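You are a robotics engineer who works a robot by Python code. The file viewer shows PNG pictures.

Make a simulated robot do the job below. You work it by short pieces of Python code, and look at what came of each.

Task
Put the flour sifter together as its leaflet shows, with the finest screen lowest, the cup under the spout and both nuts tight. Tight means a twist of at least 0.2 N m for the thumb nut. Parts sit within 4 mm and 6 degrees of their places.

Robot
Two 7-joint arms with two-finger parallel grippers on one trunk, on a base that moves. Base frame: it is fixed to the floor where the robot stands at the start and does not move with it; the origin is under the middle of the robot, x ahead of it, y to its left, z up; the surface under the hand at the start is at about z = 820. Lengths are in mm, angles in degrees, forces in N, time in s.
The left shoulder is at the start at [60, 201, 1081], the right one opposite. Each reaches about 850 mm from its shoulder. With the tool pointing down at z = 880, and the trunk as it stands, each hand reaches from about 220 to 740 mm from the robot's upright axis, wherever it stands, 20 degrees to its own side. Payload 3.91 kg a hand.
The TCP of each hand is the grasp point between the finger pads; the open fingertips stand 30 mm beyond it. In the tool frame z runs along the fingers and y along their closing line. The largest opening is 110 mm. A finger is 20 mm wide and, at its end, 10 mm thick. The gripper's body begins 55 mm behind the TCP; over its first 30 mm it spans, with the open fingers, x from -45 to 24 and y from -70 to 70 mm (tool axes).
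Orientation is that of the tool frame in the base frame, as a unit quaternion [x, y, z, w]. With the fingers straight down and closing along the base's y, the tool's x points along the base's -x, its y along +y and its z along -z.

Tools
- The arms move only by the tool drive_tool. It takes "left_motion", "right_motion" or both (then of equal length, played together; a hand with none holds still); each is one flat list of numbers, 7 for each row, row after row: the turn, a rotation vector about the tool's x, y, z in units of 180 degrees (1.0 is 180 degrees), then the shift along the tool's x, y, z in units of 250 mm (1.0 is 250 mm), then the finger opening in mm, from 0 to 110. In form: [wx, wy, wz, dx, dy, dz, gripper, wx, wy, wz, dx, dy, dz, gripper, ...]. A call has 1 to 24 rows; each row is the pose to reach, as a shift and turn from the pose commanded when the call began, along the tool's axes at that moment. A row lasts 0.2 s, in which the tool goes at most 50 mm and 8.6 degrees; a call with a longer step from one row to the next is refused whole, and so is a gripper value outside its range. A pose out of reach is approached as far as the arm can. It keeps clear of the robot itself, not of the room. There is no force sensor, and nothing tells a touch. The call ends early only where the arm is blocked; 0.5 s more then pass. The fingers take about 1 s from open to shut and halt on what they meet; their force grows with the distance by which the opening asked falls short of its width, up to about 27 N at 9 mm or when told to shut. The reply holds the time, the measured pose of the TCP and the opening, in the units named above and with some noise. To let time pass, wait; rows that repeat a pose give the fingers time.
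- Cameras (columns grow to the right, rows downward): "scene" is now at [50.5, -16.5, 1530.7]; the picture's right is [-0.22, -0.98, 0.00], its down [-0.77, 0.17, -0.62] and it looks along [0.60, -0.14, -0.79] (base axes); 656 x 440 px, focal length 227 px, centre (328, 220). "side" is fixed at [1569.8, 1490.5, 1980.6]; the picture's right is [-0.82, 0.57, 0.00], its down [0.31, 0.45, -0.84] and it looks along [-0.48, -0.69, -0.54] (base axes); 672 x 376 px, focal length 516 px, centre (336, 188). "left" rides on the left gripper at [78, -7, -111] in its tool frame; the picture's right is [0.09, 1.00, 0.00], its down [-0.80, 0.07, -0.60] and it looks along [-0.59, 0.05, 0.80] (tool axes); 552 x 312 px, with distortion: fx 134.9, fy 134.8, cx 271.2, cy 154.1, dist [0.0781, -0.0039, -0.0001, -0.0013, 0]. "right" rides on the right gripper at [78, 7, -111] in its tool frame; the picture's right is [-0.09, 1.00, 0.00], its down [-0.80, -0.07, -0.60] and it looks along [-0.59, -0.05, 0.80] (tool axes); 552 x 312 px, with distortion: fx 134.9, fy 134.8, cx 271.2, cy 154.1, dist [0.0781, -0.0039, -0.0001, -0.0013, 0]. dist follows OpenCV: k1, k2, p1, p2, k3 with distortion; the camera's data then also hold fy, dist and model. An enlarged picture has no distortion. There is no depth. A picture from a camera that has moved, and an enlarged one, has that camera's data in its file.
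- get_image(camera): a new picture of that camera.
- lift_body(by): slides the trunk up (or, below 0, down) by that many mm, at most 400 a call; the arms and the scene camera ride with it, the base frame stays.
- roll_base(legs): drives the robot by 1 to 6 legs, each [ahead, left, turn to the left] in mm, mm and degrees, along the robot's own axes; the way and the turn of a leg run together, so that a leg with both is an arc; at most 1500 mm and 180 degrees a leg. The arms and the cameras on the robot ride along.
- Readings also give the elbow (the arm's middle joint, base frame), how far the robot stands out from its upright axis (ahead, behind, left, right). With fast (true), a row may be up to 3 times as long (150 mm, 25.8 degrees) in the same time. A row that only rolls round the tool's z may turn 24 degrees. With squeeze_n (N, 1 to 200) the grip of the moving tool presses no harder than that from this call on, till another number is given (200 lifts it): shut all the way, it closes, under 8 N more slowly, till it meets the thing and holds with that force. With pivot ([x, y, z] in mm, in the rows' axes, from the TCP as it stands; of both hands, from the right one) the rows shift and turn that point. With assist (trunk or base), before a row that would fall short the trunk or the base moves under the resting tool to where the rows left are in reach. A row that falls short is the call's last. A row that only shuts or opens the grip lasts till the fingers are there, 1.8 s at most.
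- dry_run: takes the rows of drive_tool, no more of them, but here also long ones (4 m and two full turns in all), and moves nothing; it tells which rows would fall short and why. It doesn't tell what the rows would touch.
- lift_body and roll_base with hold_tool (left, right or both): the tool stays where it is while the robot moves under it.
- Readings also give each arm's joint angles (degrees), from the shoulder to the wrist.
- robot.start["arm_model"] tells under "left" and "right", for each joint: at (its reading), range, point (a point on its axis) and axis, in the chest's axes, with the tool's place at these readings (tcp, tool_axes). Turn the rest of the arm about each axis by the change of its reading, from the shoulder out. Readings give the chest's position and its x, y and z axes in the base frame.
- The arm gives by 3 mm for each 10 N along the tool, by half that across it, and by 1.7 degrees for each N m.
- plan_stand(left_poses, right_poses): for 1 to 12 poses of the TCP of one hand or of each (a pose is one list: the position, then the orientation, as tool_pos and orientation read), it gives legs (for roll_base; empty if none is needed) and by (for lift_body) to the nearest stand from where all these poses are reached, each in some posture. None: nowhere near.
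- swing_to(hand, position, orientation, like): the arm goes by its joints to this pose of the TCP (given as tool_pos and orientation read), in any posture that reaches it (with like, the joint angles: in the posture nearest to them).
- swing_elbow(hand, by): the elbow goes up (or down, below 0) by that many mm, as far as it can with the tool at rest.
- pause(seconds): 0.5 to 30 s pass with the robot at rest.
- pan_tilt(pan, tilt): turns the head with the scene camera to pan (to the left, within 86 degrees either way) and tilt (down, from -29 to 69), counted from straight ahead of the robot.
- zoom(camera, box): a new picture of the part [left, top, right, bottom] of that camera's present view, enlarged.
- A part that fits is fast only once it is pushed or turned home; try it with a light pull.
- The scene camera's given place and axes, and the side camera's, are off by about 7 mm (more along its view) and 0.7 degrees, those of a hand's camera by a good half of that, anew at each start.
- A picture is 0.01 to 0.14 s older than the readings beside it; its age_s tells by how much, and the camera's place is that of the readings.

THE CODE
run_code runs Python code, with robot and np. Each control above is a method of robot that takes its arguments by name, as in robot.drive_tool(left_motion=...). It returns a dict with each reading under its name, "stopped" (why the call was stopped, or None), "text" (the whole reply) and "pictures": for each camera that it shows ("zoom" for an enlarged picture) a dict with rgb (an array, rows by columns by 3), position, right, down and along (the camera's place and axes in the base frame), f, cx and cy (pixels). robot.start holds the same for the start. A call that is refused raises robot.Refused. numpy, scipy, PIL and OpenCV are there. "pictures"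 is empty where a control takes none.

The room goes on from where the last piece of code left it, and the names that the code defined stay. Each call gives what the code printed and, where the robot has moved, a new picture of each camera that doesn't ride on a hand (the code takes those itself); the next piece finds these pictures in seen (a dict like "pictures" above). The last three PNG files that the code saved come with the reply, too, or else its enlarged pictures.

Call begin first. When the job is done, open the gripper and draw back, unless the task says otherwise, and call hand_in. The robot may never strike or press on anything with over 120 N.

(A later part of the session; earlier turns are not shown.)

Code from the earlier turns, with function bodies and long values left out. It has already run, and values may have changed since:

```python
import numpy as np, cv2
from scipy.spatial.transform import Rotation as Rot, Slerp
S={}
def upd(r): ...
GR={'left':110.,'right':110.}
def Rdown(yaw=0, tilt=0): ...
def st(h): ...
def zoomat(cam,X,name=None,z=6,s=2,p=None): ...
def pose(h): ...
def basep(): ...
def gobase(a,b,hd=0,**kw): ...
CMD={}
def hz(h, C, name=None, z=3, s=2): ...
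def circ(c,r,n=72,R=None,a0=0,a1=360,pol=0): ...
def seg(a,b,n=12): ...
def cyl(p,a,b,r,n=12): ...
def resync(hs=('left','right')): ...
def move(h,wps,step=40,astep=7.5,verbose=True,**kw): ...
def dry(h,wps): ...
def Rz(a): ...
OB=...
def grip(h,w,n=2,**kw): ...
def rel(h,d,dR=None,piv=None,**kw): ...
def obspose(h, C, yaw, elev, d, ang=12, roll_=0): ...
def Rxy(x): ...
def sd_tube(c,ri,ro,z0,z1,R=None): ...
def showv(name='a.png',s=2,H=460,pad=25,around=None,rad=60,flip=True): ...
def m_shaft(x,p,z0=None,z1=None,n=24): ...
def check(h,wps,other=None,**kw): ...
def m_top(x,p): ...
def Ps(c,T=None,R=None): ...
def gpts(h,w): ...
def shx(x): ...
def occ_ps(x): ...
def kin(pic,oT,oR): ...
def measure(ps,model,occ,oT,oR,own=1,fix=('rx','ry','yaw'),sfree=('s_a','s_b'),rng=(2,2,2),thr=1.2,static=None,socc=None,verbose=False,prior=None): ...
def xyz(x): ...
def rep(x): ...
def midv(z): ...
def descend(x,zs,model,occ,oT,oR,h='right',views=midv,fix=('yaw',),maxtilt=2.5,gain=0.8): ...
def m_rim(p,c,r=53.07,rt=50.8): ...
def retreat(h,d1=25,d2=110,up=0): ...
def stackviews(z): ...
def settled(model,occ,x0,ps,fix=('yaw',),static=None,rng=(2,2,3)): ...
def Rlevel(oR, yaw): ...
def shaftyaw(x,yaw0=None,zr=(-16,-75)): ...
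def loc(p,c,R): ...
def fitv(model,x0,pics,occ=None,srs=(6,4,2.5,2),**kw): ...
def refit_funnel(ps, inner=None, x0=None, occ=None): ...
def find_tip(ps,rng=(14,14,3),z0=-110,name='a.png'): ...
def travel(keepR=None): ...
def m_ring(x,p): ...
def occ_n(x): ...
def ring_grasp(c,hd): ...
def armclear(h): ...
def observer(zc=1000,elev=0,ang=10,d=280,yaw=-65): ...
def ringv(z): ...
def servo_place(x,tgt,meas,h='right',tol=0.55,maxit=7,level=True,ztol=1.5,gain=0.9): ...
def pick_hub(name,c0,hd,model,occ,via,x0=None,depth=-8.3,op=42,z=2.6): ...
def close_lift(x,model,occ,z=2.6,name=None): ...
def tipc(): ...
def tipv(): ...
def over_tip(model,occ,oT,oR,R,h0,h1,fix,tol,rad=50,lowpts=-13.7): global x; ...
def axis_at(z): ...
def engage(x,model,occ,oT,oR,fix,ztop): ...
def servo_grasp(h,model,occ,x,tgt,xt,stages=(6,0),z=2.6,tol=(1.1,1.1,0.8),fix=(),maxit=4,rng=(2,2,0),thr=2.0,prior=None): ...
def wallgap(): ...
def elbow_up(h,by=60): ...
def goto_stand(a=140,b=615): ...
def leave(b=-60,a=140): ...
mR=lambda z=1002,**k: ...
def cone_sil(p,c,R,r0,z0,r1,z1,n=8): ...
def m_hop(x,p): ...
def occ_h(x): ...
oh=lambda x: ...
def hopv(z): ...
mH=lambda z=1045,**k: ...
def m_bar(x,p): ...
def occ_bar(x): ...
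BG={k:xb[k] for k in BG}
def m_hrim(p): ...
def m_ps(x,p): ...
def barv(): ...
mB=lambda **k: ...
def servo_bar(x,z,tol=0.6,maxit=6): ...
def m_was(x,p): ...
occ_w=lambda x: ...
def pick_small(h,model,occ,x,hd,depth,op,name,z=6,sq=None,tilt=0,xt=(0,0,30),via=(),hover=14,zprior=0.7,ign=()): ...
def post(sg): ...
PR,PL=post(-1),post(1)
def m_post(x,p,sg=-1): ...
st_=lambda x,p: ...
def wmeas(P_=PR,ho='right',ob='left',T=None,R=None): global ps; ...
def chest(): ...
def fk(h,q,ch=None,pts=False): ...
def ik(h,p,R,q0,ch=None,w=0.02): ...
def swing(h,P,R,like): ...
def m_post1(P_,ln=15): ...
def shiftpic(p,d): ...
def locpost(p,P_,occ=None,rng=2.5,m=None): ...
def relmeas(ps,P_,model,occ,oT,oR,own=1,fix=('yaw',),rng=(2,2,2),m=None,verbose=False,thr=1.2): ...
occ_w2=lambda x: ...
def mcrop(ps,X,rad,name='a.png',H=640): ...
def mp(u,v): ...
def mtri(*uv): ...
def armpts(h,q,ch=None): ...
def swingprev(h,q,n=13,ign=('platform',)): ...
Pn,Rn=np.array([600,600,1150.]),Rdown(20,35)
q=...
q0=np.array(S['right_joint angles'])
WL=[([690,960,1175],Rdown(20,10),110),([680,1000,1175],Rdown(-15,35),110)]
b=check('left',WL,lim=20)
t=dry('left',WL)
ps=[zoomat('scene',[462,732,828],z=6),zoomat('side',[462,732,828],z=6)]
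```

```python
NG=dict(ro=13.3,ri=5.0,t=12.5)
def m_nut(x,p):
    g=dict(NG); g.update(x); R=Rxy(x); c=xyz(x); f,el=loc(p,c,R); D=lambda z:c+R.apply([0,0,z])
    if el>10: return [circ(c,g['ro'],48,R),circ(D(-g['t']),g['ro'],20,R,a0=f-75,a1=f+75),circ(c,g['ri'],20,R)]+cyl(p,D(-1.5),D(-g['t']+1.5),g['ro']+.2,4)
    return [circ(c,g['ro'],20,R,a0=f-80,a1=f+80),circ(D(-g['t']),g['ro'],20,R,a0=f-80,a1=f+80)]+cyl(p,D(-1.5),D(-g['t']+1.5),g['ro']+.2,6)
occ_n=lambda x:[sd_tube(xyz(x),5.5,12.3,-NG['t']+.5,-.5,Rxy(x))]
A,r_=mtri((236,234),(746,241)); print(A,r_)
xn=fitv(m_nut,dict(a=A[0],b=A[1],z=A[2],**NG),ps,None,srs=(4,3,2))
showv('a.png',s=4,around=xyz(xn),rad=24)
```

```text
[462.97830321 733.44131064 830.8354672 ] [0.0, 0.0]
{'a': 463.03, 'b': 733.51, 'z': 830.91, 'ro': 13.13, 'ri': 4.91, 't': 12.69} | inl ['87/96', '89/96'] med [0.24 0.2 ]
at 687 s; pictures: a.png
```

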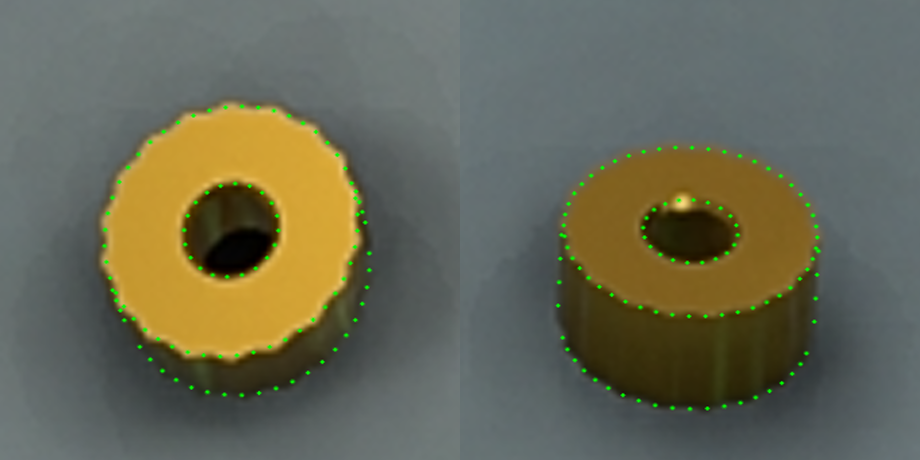

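```python
NG.update(ro=13.15,ri=4.9,t=12.4)
xn=dict(a=463.0,b=733.5,z=831.8)
x,f=pick_small('right',m_nut,occ_n,xn,0,-9.0,42,'nut1',z=5,zprior=0.5,via=[([480,700,1060],Rdown(15,20),42),([463,733,950],Rdown(0),42)],hover=12)
showv('a.png',s=3,around=xyz(x),rad=34)
zoomat('side',xyz(x)+[0,0,10],'b.png',z=6,s=1)
```

```text
clear
right p=[463.7 734.1 875.2] z=[ 0.    -0.002 -1.   ] y=[-0.003  1.    -0.002] w=41.9 j=[-46.  66.   2. 103. -33.  30.  79.]
arm clear funnel 167 elbow [ 431.  581. 1350.]
{'a': 462.84, 'b': 733.61, 'z': 832.04} | inl ['62/96'] med [0.56]
12.0 [ -1.49  -0.46 -10.28] {'a': 462.8, 'b': 733.6, 'z': 832.1}
0 [ -0.8    0.57 -11.94] {'a': 463.1, 'b': 734.0, 'z': 832.4}
0 [0.25 0.79 0.08] {'a': 462.6, 'b': 733.8, 'z': 831.8}
at 692 s; pictures: scene, side, a.png, b.png
```

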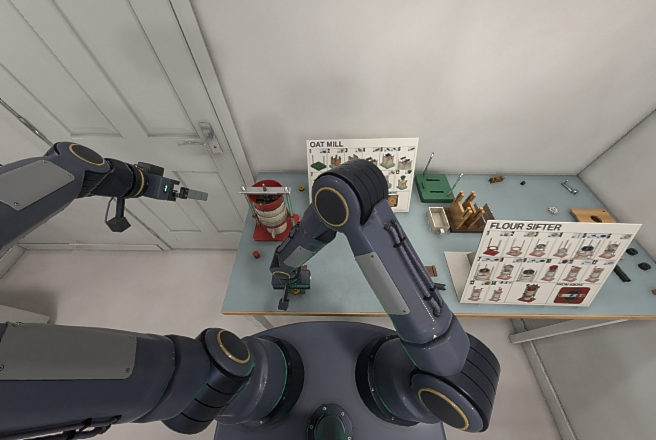

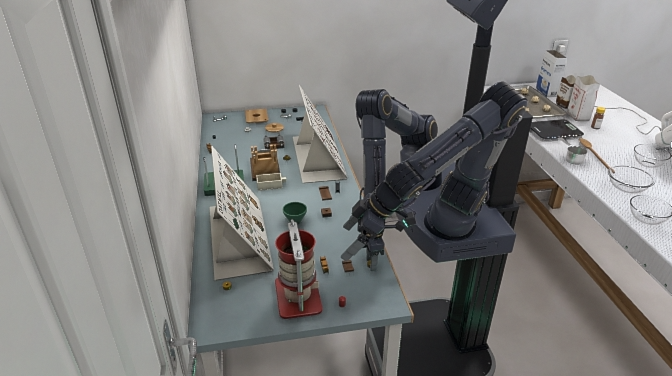

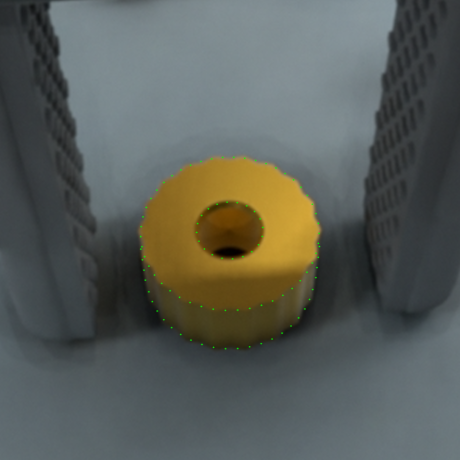

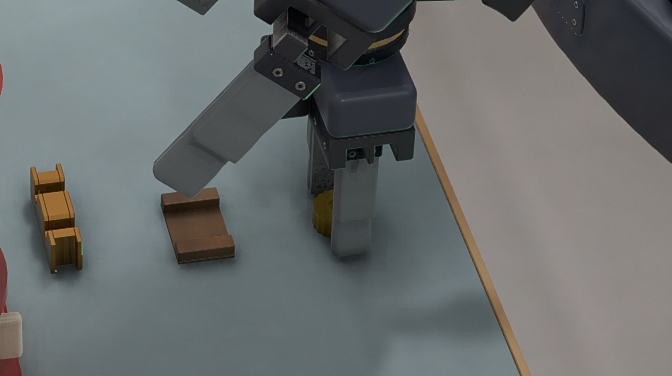

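```python
x,nT,nR=close_lift(x,m_nut,occ_n,z=5,name='nut1')
showv('a.png',s=3,around=xyz(x),rad=30)
```

```text
right width 25.7 dev [ 0.1 -0.7  2.5]
{'a': 462.24, 'b': 735.01, 'z': 862.45, 'rx': 0.66, 'ry': 0.7} | inl ['55/96', '24/96'] med [0.55 0.22]
[-0.91753209  0.07031625 22.43230481]
at 694 s; pictures: scene, side, a.png
```

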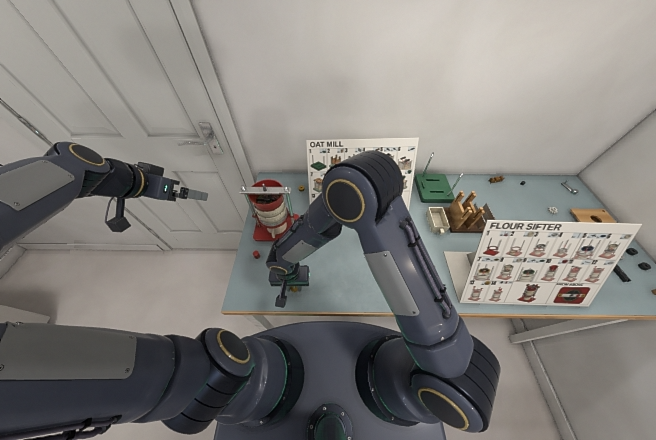

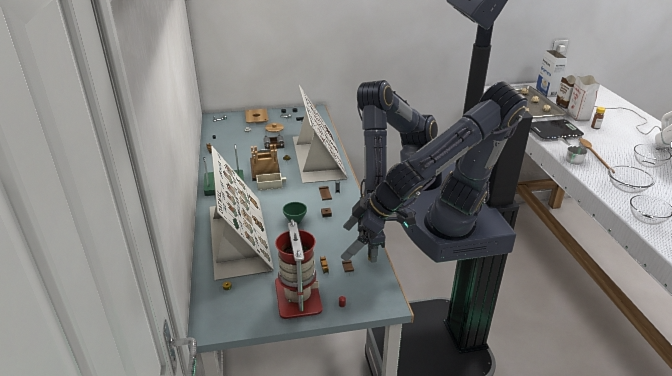

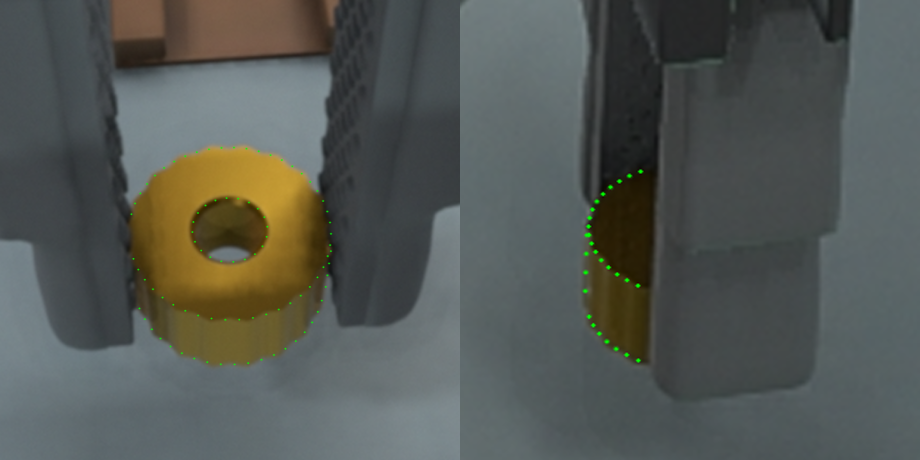

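```python
WR=[([470,720,1000],Rdown(0)),([520,700,1140],Rdown(0))]
b=check('right',WR,lim=20); t=dry('right',WR); print(t)
if b or 'every' not in t: raise SystemExit
move('right',WR); armclear('right')
gobase(242,618); print(basep(),st('left'),st('right'))
Po,Ro=obspose('left',PR+[0,0,0],-47,0,300,ang=4); print(Po)
WL=[(Po+[10,60,30],Rdown(-38,65),110),(Po,Ro,110)]
Rn=Rdown(135)
WR=[([650,720,1140],Rdown(40)),([700,745,1140],Rdown(100)),(Ps(PR+[0,0,40],nT,Rn),Rn),(Ps(PR+[0,0,12.4+10],nT,Rn),Rn)]
b=check('right',WR,lim=8); t=dry('right',WR); print(t)
if b or 'every' not in t: raise SystemExit
move('right',WR); armclear('right')
print(check('left',WL,lim=20),dry('left',WL))
```

```text
clear
every row is in reach
right p=[ 522.8  700.2 1139.3] z=[ 0.    -0.002 -1.   ] y=[-0.003  1.    -0.002] w=25.7 j=[-38.  36.  14.  91. -22.  72.  61.]
arm clear postR 289 elbow [ 375.  437. 1447.]
base [240.3 619.7   0. ] None [480.0, 287.0, 470.0, 297.0]
[240.26011451 619.73921723   0.        ] left p=[ 683.  1000.6 1175.2] z=[ 0.555 -0.15  -0.818] y=[ 0.258  0.966 -0.003] w=109.9 j=[ 44.  -1.  18. 106.  11.  42. -53.] right p=[ 605.6  698.3 1138.3] z=[ 0.003 -0.004 -1.   ] y=[ 0.004  1.    -0.004] w=25.7 j=[-38.  36.  14.  91. -22.  71.  61.]
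[ 600.0601464   899.81999346 1133.96194072]
clear
every row is in reach
right p=[ 721.6  758.9 1109.1] z=[-0.004  0.001 -1.   ] y=[-0.703 -0.711  0.002] w=25.7 j=[-26.  62.  36.  60. -44.  85. -74.]
arm clear postR 195 elbow [ 569.  484. 1340.]
clear
{} every row is in reach
at 703 s; pictures: scene, side
```

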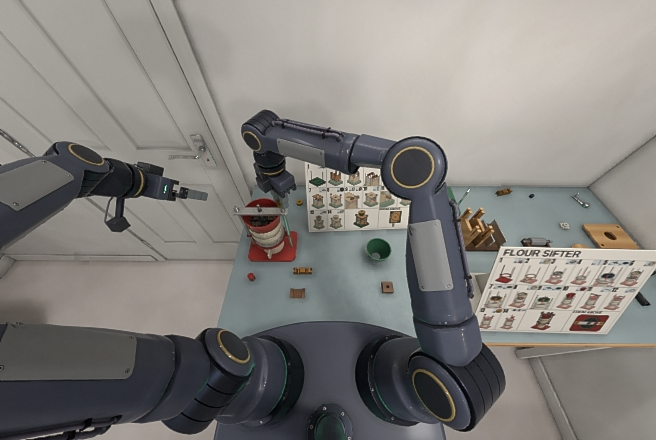

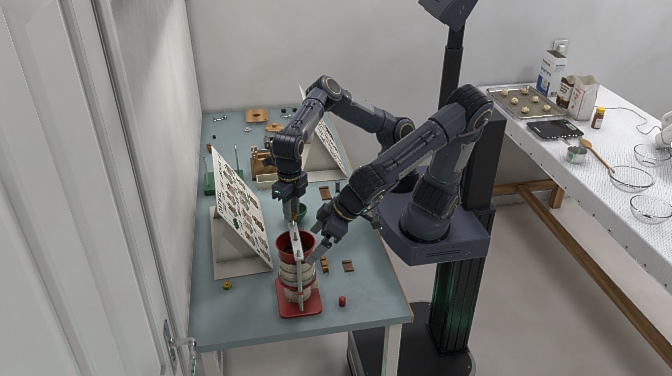

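```python
move('left',WL[:1]); 
if armclear('left')>80: move('left',WL[1:]); armclear('left')
upd(robot.pause(seconds=0.5))
ps=[hz('left',PR+[0,0,4],z=6),hz('right',PR+[0,0,10],z=4),zoomat('side',PR,z=6)]
mcrop(ps,PR+[0,0,6],28,H=460)
```

```text
left p=[ 609.9  957.8 1165. ] z=[ 0.714 -0.557 -0.425] y=[0.616 0.787 0.003] w=109.9 j=[  49.   -3.   -2.  122.   61.   65. -128.]
arm clear table 278 elbow [ 292.  921. 1463.]
left p=[ 602.   898.6 1136.6] z=[ 0.685 -0.725 -0.068] y=[0.727 0.686 0.001] w=109.9 j=[  50.   12.   -3.  130.   73.   81. -157.]
arm clear bar 243 elbow [ 350.  987. 1436.]
at 707 s; pictures: scene, side, a.png
```

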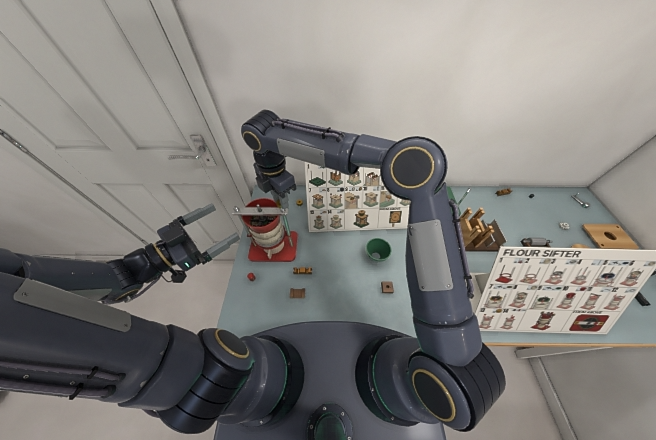

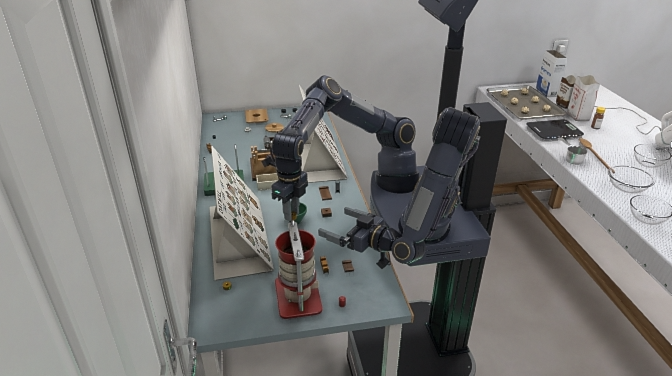

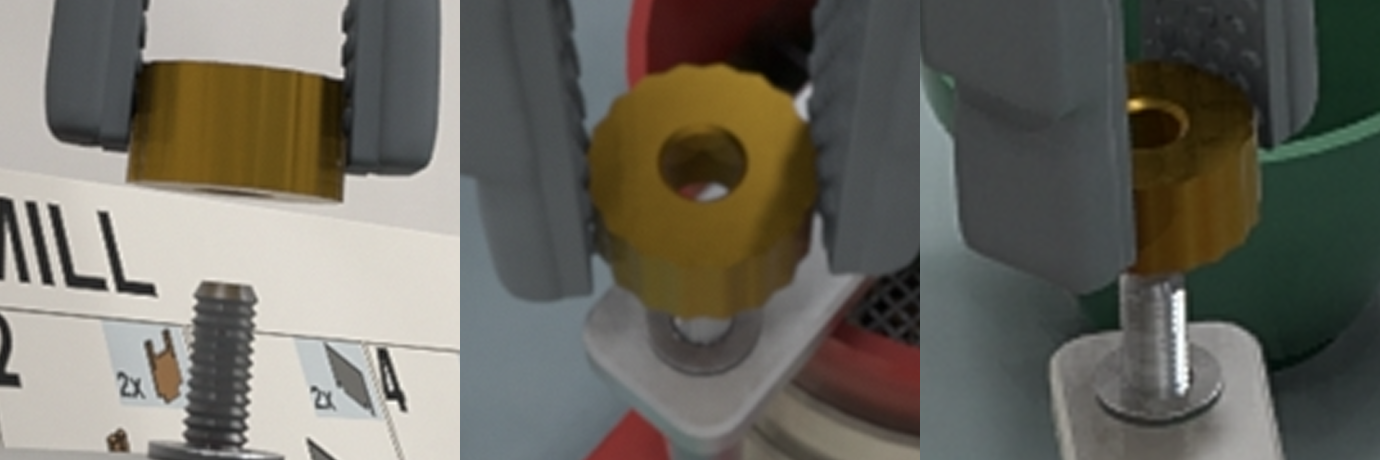

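```python
def m_postw(P_,was=True):
    def m(x,p):
        c=np.array([x.get('p_a',P_[0]),x.get('p_b',P_[1]),x.get('p_z',P_[2])]); f,el=loc(p,c,Rot.identity()); I=Rot.identity(); L=[]
        if el>15:
            L=cyl(p,c-[0,0,2],c-[0,0,15],3.84,10)+[circ(c,3.04,12)]
        else:
            L=cyl(p,c-[0,0,2],c-[0,0,15],3.7,16)+[seg(c+Rz(f).apply([0,-2.7,0]),c+Rz(f).apply([0,2.7,0]),12)]+cone_sil(p,c,I,3.1,-0.15,3.8,-1.5,3)
        return L
    return m
BARX=dict(a=720.8,b=830.5,z=1045.0,yaw=89.6)
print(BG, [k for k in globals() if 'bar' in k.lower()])
stR=lambda x,p:m_postw(PR)(x,p)+m_top(x,p)[0:2]+m_top(x,p)[5:7]+m_hrim(p)+m_shaft(shx(x),p,z0=-22,n=8)
x=measure(ps,m_nut,occ_n,nT,nR,fix=('yaw',),rng=(2,2,2),verbose=True,static=stR,socc=lambda x:occ_ps(x)+[OB['bar']])
print(xyz(x)-PR-[0,0,12.4], x['kin']-xyz(x))
showv('a.png',s=3,around=PR+[0,0,6],rad=28)
```

```text
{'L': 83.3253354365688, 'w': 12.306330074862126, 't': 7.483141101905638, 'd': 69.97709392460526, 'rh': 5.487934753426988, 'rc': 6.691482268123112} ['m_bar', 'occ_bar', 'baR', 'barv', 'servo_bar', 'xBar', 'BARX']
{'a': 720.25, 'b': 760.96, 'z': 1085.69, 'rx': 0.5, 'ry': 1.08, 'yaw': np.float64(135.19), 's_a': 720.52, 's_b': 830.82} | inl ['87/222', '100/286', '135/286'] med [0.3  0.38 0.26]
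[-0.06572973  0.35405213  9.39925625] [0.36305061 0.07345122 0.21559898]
at 707 s; pictures: a.png
```

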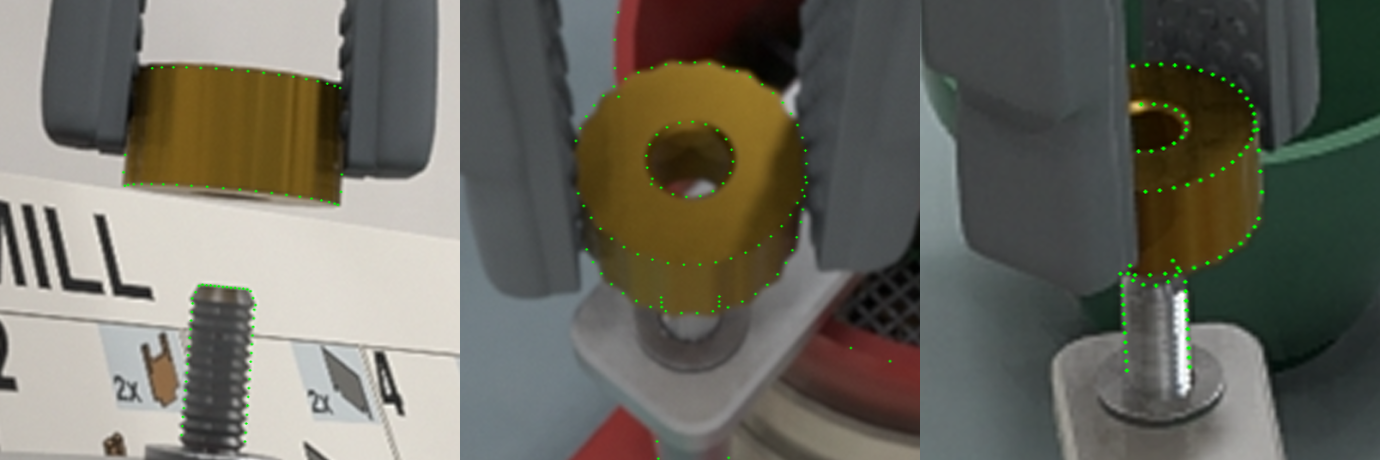

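```python
NG['t']=12.8
def nmeas(P_=PR,st__=None,side=True,fix=('yaw',)):
    global ps
    ps=[hz('left',P_+[0,0,2],z=5),hz('right',P_+[0,0,6],z=3.5)]+([zoomat('side',P_,z=6)] if side else [])
    return measure(ps,m_nut,occ_n,nT,nR,fix=fix,rng=(1.6,1.6,1.6),static=st__ or stR,socc=lambda x:occ_ps(x)+[OB['bar']])
x=servo_place(x,PR+[0,0,12.8+1.5],nmeas,tol=0.5,level=False,ztol=1.0)
showv('a.png',s=3,around=PR+[0,0,3],rad=28)
```

```text
[0.13 0.89 0.5 ] rot [  0.46   0.83 135.11] kin-fit [ 0.2 -0.  -0. ]
[ 2.56 -2.67  0.6 ] rot [  0.53   0.92 135.03] kin-fit [ 0.1  0.2 -0.4]
[ 0.25 -0.63  0.65] rot [  0.79   0.83 135.14] kin-fit [ 0.2  0.2 -0.4]
[-1.69  2.28 -0.53] rot [  0.65   0.91 135.11] kin-fit [ 0.3 -0.1  0. ]
[-1.37  0.1  -0.05] rot [  0.57   0.97 135.04] kin-fit [ 0.4 -0.1  0.2]
[ 0.31  0.39 -0.42] rot [  0.4    0.88 135.12] kin-fit [ 0.3 -0.1  0.1]
at 710 s; pictures: scene, side, a.png
```

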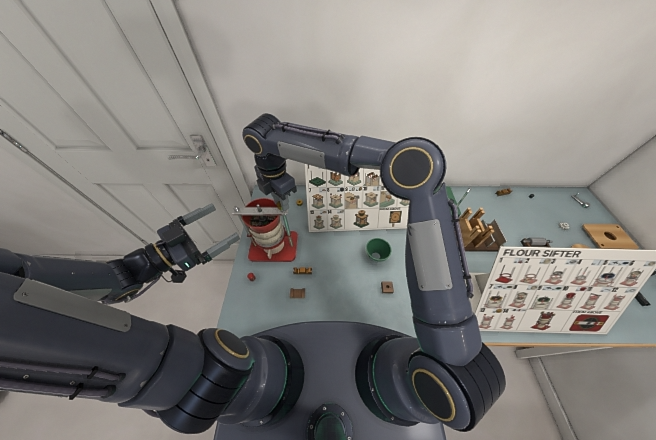

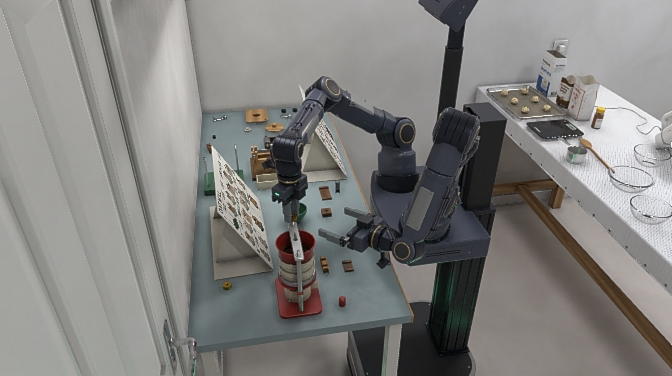

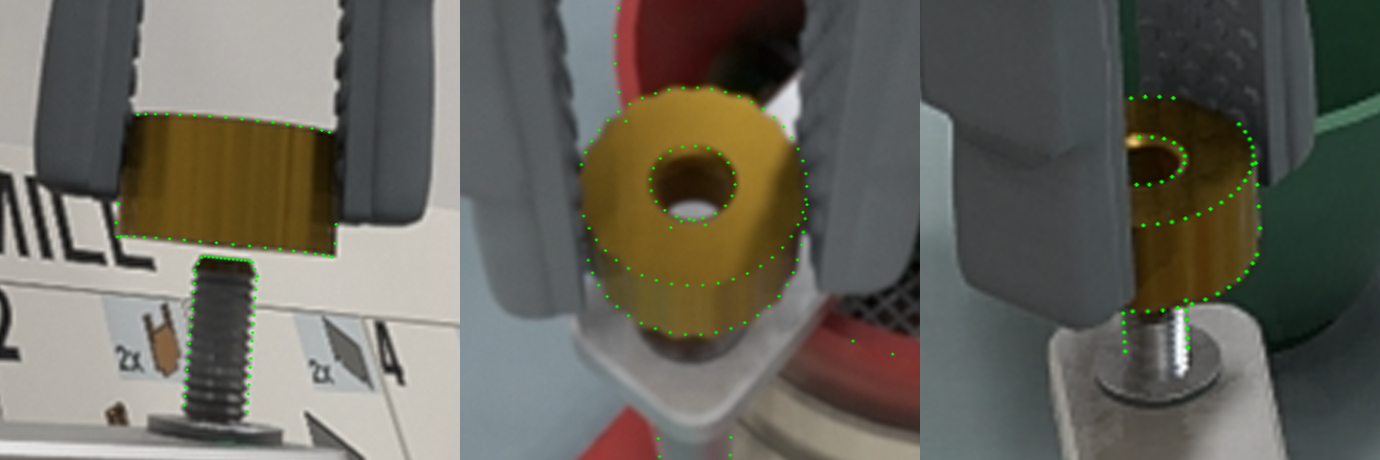

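```python
def nrep(x,P_=PR):
    print('nut bottom-tip',np.round(xyz(x)-P_-[0,0,12.8],2),'rot',np.round([x['rx'],x['ry']],1),'kin-fit',np.round(x['kin']-xyz(x),1),'dev',np.round(pose('right')[0]-CMD['right'][0],1),'w',S['right_width'],'j7',S['right_joint angles'][6])
nrep(x)
rel('right',[-0.25,-0.3,-4.5],verbose=False); x=nmeas(); nrep(x)
showv('a.png',s=3,around=PR+[0,0,0],rad=28)
```

```text
nut bottom-tip [0.31 0.39 1.08] rot [0.4 0.9] kin-fit [ 0.3 -0.1  0.1] dev [ 1.3 -0.1 -0.1] w 25.7 j7 -73.4
nut bottom-tip [ 0.63  0.46 -2.78] rot [0.1 0.5] kin-fit [ 0.3 -0.   0.1] dev [ 2.2 -0.2  0.2] w 25.7 j7 -73.3
at 710 s; pictures: scene, side, a.png
```

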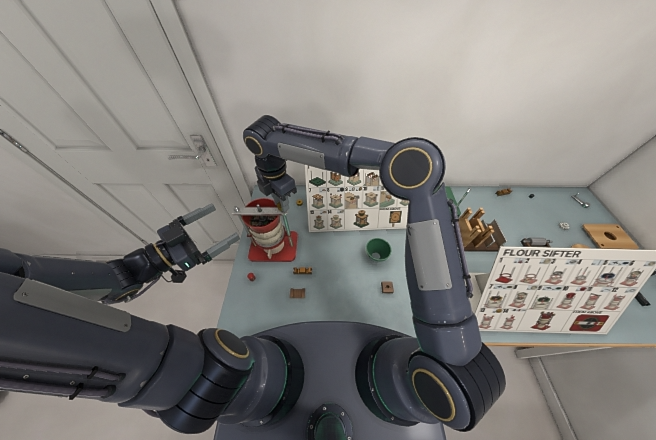

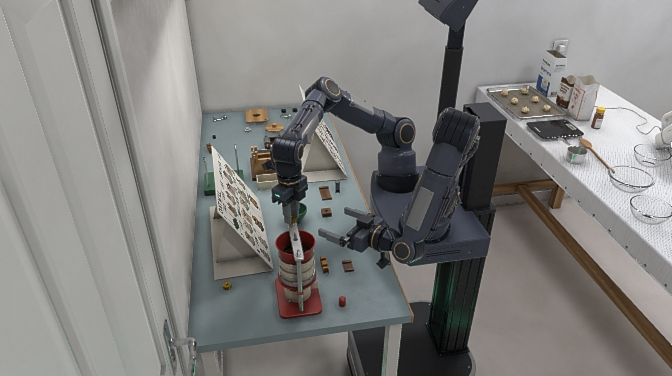

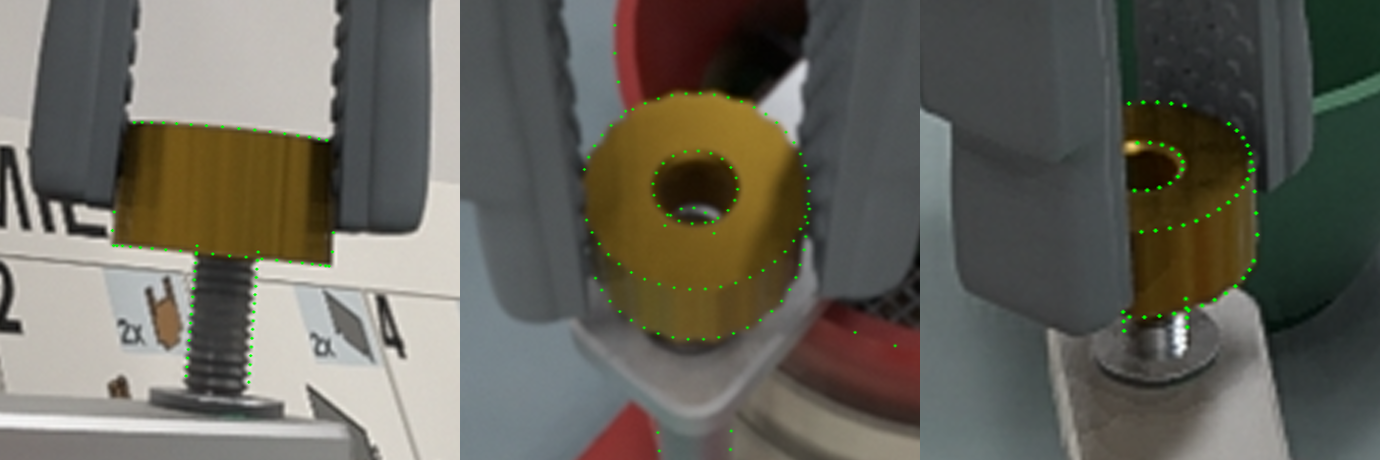

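```python
rel('right',[-0.4,-0.3,-3],verbose=False); x=nmeas(); nrep(x)
showv('a.png',s=3,around=PR+[0,0,-2],rad=28)
```

```text
nut bottom-tip [-0.17 -0.61 -5.53] rot [0.2 0.4] kin-fit [ 0.2 -0.   0. ] dev [ 0.4 -0.8  0.4] w 25.7 j7 -73.1
at 711 s; pictures: scene, side, a.png
```

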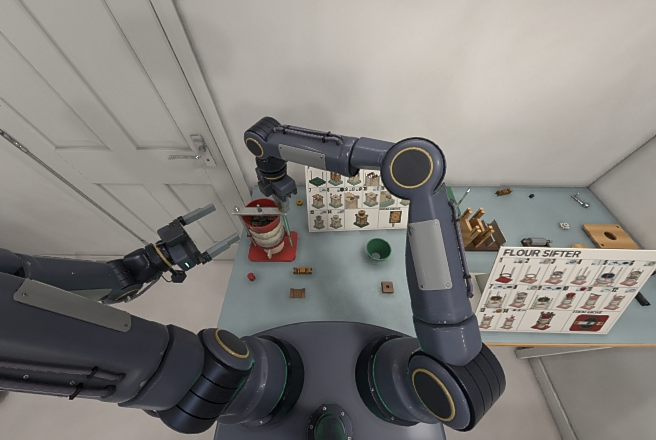

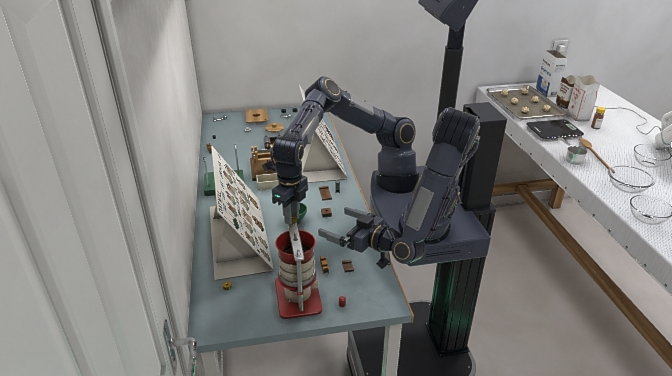

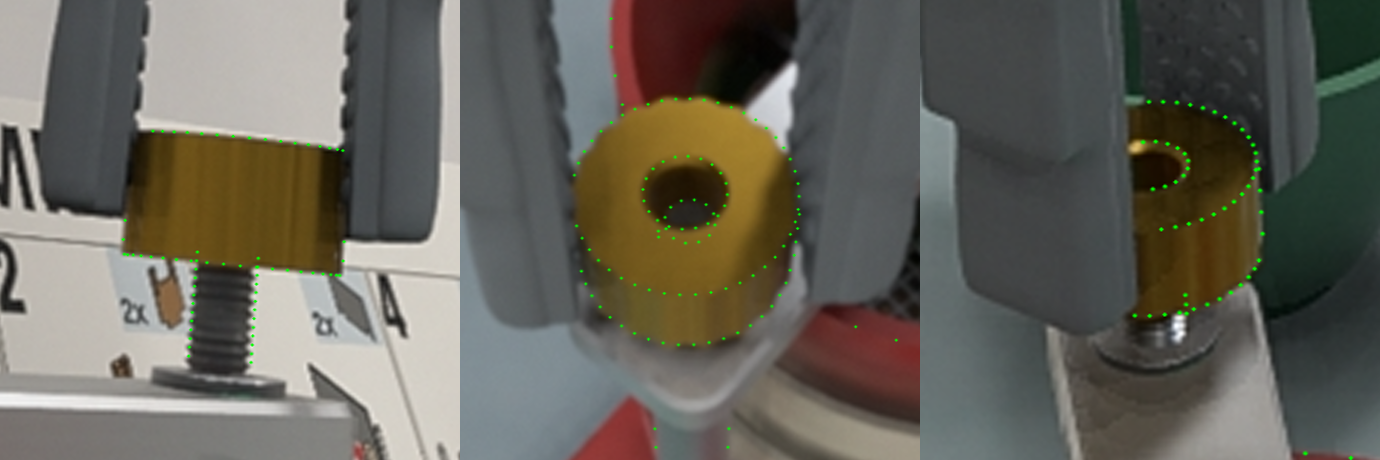

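```python
for i in range(3):
    e=xyz(x)-PR; z0=x['z']
    rel('right',[-e[0]*.7,-e[1]*.7,-3],verbose=False); x=nmeas(); nrep(x)
    if z0-x['z']<1.8: break
showv('a.png',s=3,around=PR+[0,0,-6],rad=28)
```

```text
nut bottom-tip [ 0.02  0.67 -8.98] rot [-0.1  0.3] kin-fit [ 0.2 -0.   0.1] dev [ 1.3 -0.4  0.4] w 25.7 j7 -73.1
nut bottom-tip [  0.16   0.02 -12.17] rot [-0.3  0. ] kin-fit [0.3 0.  0.2] dev [ 2.1  0.2 -0.1] w 25.7 j7 -73.0
nut bottom-tip [  0.16  -0.   -12.11] rot [-0.1  0.1] kin-fit [0.3 0.  0.1] dev [2.  0.2 2.9] w 25.7 j7 -72.9
at 713 s; pictures: scene, side, a.png
```

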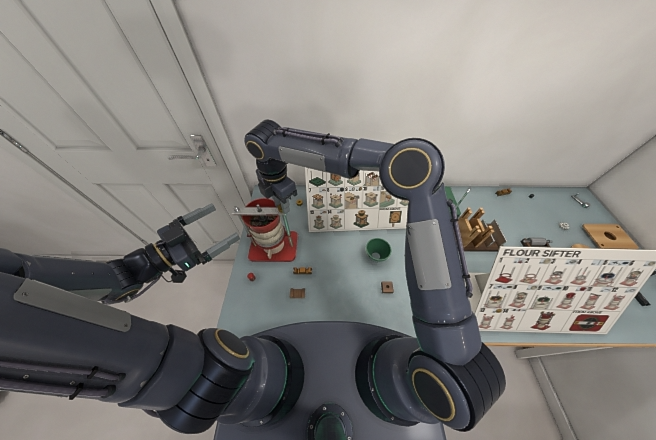

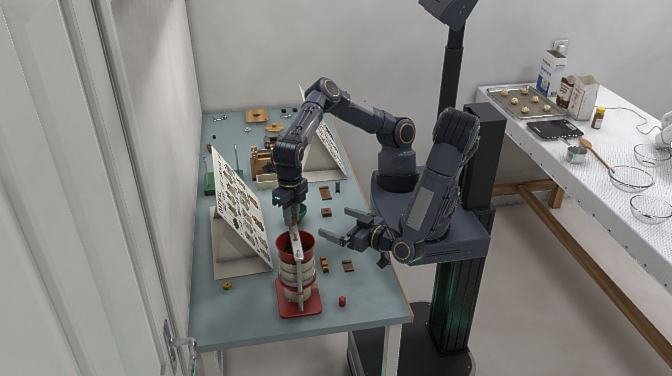

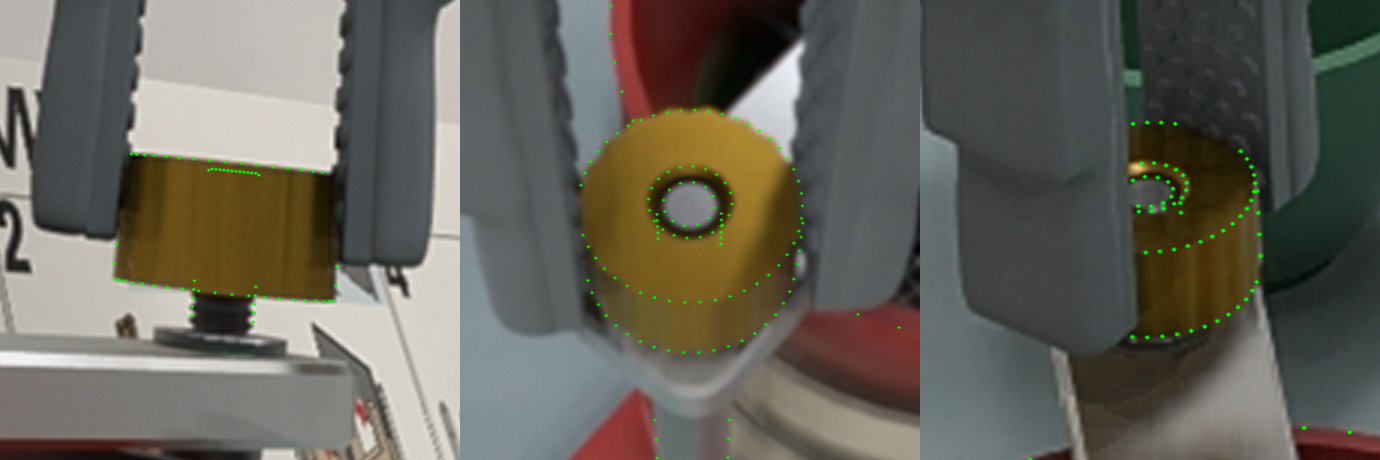

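```python
def turn(deg,T,dz=0,h='right',st=8,g=None):
    # clockwise seen from above for deg>0, about the vertical through the tool point T
    p,R=CMD[h]; c=p+R.apply(T); ax=R.apply([0,0,1]); n=int(np.ceil(abs(deg)/st)); W=[]
    for i in range(1,n+1):
        d=Rot.from_rotvec(ax*np.radians(deg*i/n)); W.append((c+d.apply(p-c)+[0,0,dz*i/n],d*R,g))
    return W
def yawdev(h='right'): return np.degrees((CMD[h][1].inv()*pose(h)[1]).as_rotvec())
W=turn(180,nT)
if not check('right',W,lim=10,ign=('bar','postR')):
    print(yawdev()); move('right',W,astep=8.1); print(yawdev())
    x=nmeas(); nrep(x)
    showv('a.png',s=3,around=PR+[0,0,-6],rad=28)
```

```text
clear
[ 0.02996089 -0.15932551 -0.14346676]
right p=[ 720.4  760.6 1086.3] z=[ 0.002 -0.002 -1.   ] y=[ 0.705  0.71  -0.001] w=25.7 j=[-40.  58.   3.  62. -18.  74.  94.]
[ 0.02993615 -0.15919394 -0.20797718]
nut bottom-tip [  0.26  -0.16 -12.98] rot [0.2 0.2] kin-fit [-0.3  0.1  0.5] dev [1.3 0.4 2.7] w 25.7 j7 94.2
at 718 s; pictures: scene, side, a.png
```

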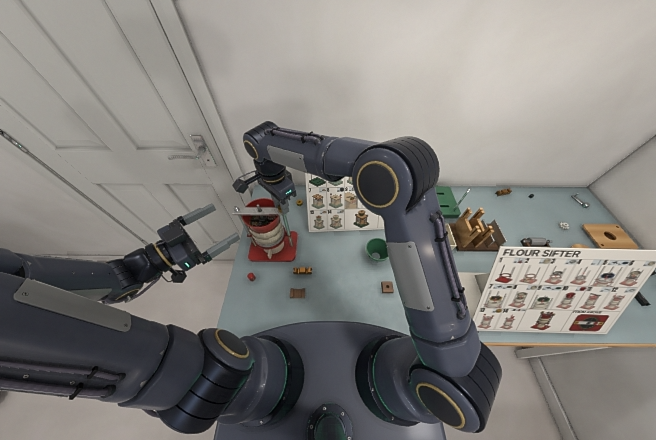

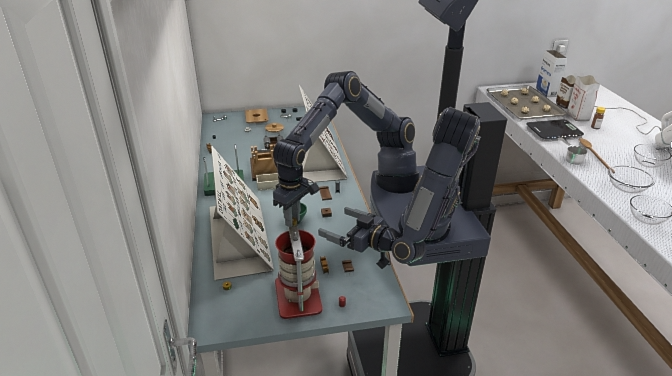

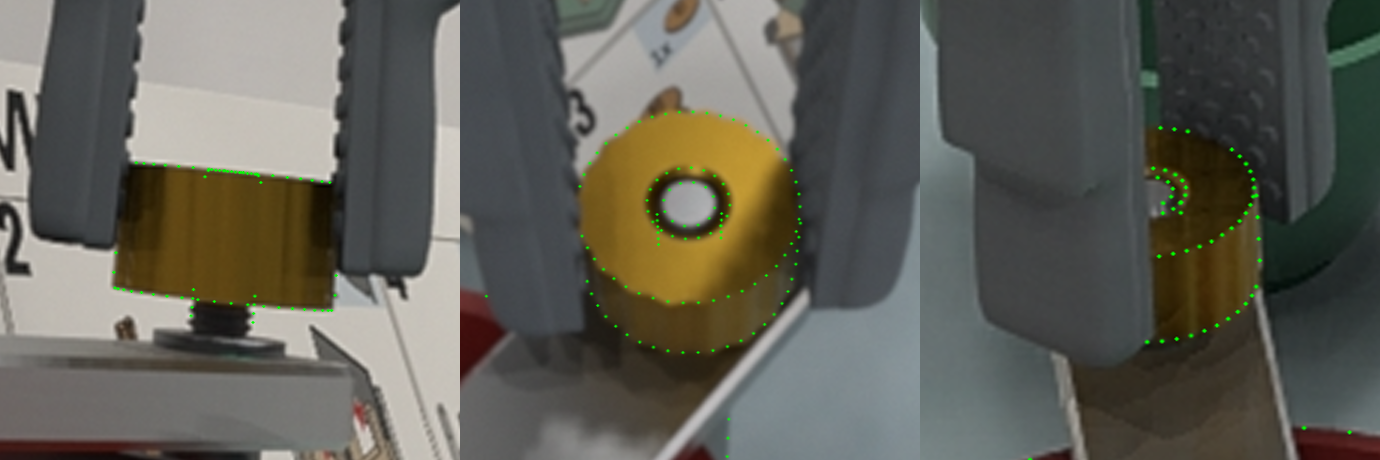

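```python
def rollz(deg,dz=0,h='right',st=20,**kw):
    n=int(np.ceil(abs(deg)/st)); rows=[]
    for i in range(1,n+1): rows+=[0,0,deg*i/n/180,0,0,-dz*i/n/250,float(GR[h])]
    r=upd(robot.drive_tool(**{h+'_motion':[float(v) for v in rows]},**kw))
    if r['stopped']: print('STOPPED',r['stopped']); resync([h]); return r
    p,R=CMD[h]; CMD[h]=(p+R.apply([0,0,-dz]),R*Rot.from_rotvec([0,0,np.radians(deg)])); return r
def j7(h='right'): return S[h+'_joint angles'][6]
def avgpose(h='right',n=3):
    P=[];Q=[]
    for i in range(n):
        upd(robot.pause(seconds=0.5)); p,R=pose(h); P.append(p); Q.append(np.degrees((CMD[h][1].inv()*R).as_rotvec()))
    return np.mean(P,0),np.mean(Q,0),np.std(Q,0)
def centre(C,h='right',T=(0,0,21),tol=0.6,n=5):
    for i in range(n):
        p,R=pose(h); e=np.array(C)-(p+R.apply(T))
        if np.abs(e[:2]).max()<tol and abs(e[2])<0.9: break
        rel(h,e*0.9,verbose=False)
    p,R=pose(h); print('centred',np.round(p+R.apply(T)-C,2))
move('right',turn(60,nT),astep=8.1,verbose=False)
p,R=pose('right'); CN=p+R.apply(nT); print('nut top by readings',CN,avgpose())
grip('right',42,3); print(avgpose())
rel('right',[0,0,2],verbose=False)
rollz(-150); rollz(-(j7()+160)); print(st('right'))
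centre(CN)
p1=hz('left',PR+[0,0,-8],z=6); p2=hz('right',PR+[0,0,-4],z=4)
mcrop([p1,p2],PR+[0,0,-8],32,H=520)
```

```text
nut top by readings [ 720.50873431  761.48833159 1062.46614741] (array([ 720.64929196,  762.3587397 , 1084.9       ]), array([-0.04957644,  0.10324271,  0.01385833]), array([6.9388939e-18, 0.0000000e+00, 0.0000000e+00]))
right width 42.5 dev [ 0.6 -0.7  0.4]
(array([ 720.59706508,  759.82397144, 1084.03333333]), array([0.10324271, 0.04957644, 0.01385833]), array([0.0000000e+00, 6.9388939e-18, 0.0000000e+00]))
right p=[ 720.9  760.2 1085.1] z=[-0.002  0.003 -1.   ] y=[ 0.607 -0.795 -0.004] w=42.5 j=[ -20.   67.   48.   62.  -56.   87. -150.]
centred [ 0.32 -1.8  -0.77]
at 732 s; pictures: scene, side, a.png
```

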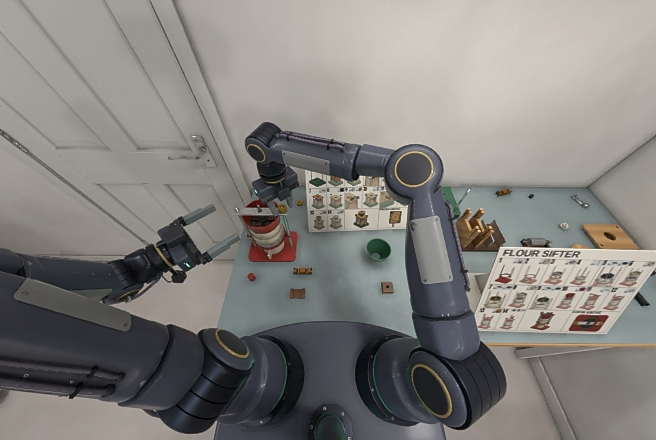

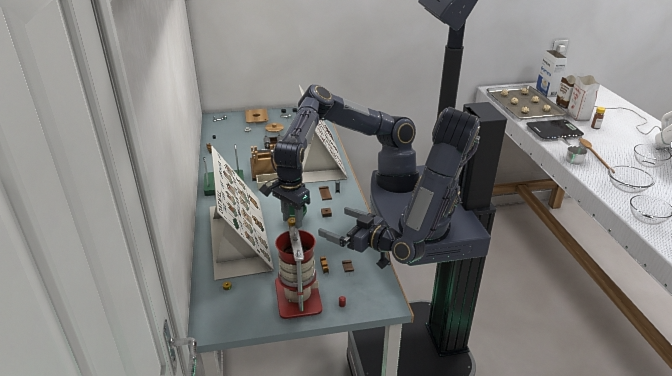

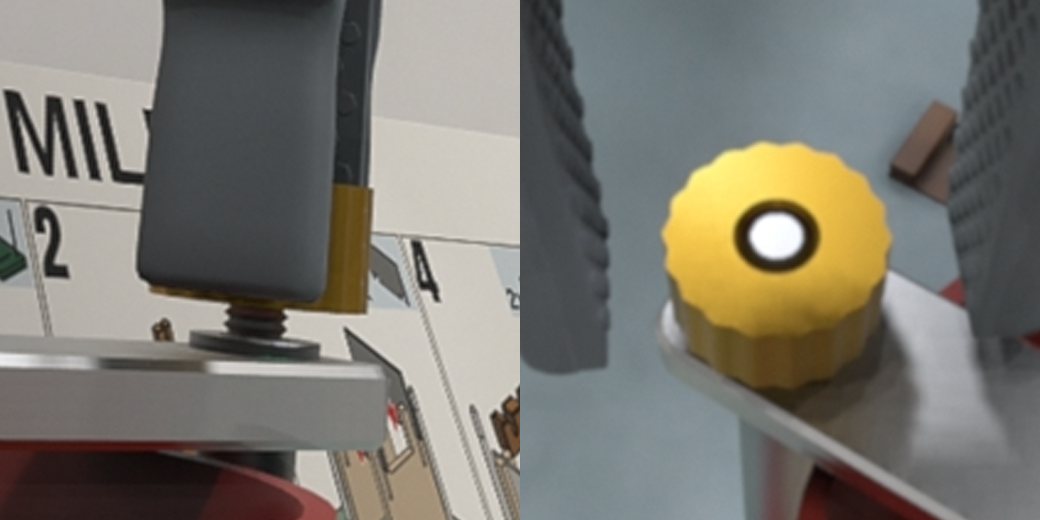

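```python
def regrip(P_,ztop,h='right',depth=8.5,maxit=6):
    x=dict(a=P_[0],b=P_[1],z=ztop)
    x,f=servo_grasp(h,m_nut,occ_n,x,np.array([0,0,-depth]),[0,0,30],stages=(0,),z=4,tol=(0.6,0.6,0.9),maxit=maxit,rng=(2,2,0),prior={'z':(ztop,0.4)})
    grip(h,0,3); return x
def nutz(P_=PR,name=None,ob='left'):
    # height of the nut's underside over the washer, from the observer
    p=hz(ob,P_+[0,0,-8],z=6); return p
ZT=1063.0
x=regrip(PR,ZT); seq=[nutz()]; print(pose('right')[0],yawdev(),j7())
for k in range(2):
    rollz(150,-0.75,st=12.5); seq.append(nutz()); print(np.round(pose('right')[0],1),np.round(pose('right')[0]-CMD['right'][0],1),np.round(yawdev(),2),j7(),S['right_width'])
mcrop(seq,PR+[0,0,-10],26,H=460)
```

```text
0 [ 0.53 -0.83  0.86] {'a': 721.5, 'b': 760.8, 'z': 1063.6}
0 [0.18 0.52 0.3 ] {'a': 722.3, 'b': 761.4, 'z': 1063.0}
right width 26.0 dev [1.5 0.7 0.4]
[ 721.32809114  759.81723785 1085.2       ] [ 0.24079015 -0.08771209 -0.33975921] -150.5
[ 720.3  760.6 1084.5] [0.5 1.5 0.4] [-0.   -0.62 -0.18] -8.5 26.0
[ 721.1  760.9 1083.9] [1.2 1.8 0.6] [-0.07  0.09  0.03] 128.2 26.0
at 739 s; pictures: scene, side, a.png
```

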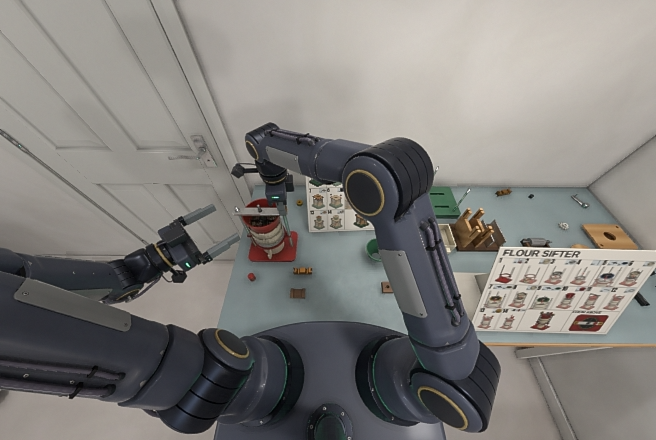

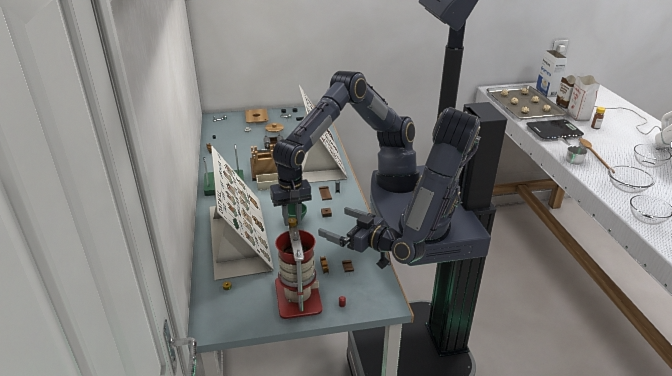

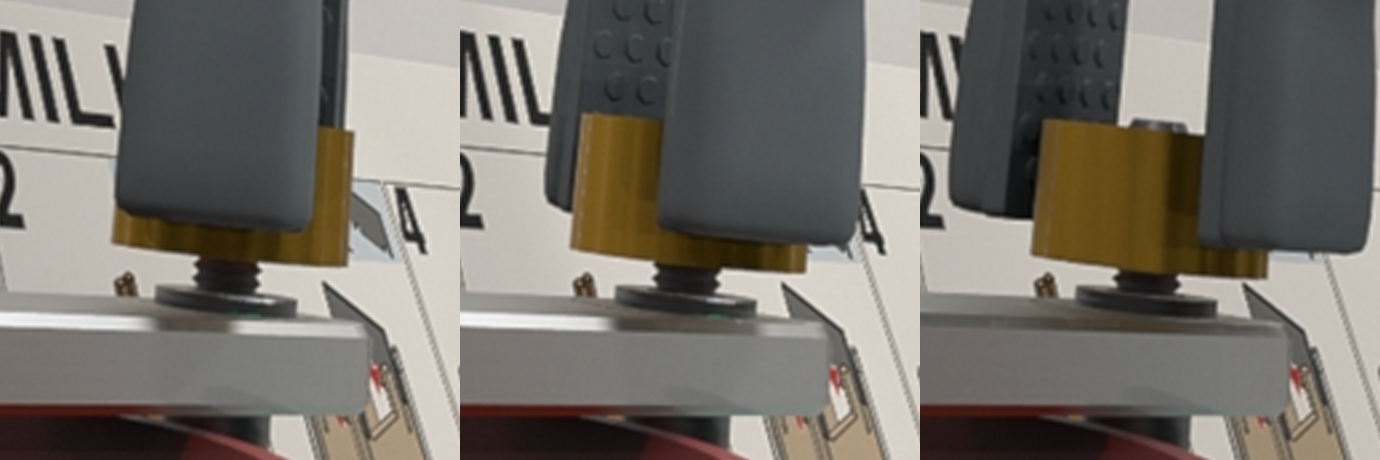

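```python
def windback(h='right',to=-165,op=42):
    grip(h,op,2); rollz(-150,h=h,st=22); rollz(-(j7(h)-to),h=h,st=22)
    if j7(h)>to+8: rollz(-(j7(h)-to),h=h,st=22)
def srep(h='right'): print(np.round(pose(h)[0],1),'dev',np.round(pose(h)[0]-CMD[h][0],1),np.round(yawdev(h),2),'j7',j7(h),'w',S[h+'_width'])
rollz(32,-0.1,st=12.5); srep()
windback(); ZT=1061.7
x=regrip(PR,ZT); seq=[nutz()]; srep()
for k in range(2):
    rollz(165,-0.7,st=12.5); seq.append(nutz()); srep()
mcrop(seq,PR+[0,0,-10],26,H=460)
```

```text
[ 720.9  760.8 1083.8] dev [1.  1.7 0.6] [-0.16  0.43 -0.23] j7 157.2 w 25.8
right width 41.7 dev [ 1.6 -0.   0.4]
0 [ 0.28  1.04 -0.57] {'a': 721.8, 'b': 760.7, 'z': 1062.8}
0 [ 0.02 -0.36  1.05] {'a': 721.8, 'b': 760.3, 'z': 1062.6}
0 [ 0.88 -0.53 -0.25] {'a': 720.9, 'b': 761.1, 'z': 1062.7}
0 [-0.38  0.15 -1.03] {'a': 722.3, 'b': 759.3, 'z': 1063.0}
0 [-0.07  1.03  1.44] {'a': 722.0, 'b': 761.3, 'z': 1062.3}
0 [-0.89 -0.12 -0.63] {'a': 722.2, 'b': 760.7, 'z': 1062.6}
right width 25.8 dev [ 1.6  0.2 -1.3]
[ 722.   760.5 1082.6] dev [ 1.6  0.2 -1.3] [ 0.14 -0.08 -0.03] j7 -164.8 w 25.8
[ 722.   759.8 1083.6] dev [ 1.5 -0.5  0.4] [-0.06  0.47  0.18] j7 -8.3 w 25.8
[ 722.2  759.  1083. ] dev [ 1.8 -1.2  0.5] [ 0.09  0.31 -0.05] j7 141.7 w 25.8
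at 756 s; pictures: scene, side, a.png
```

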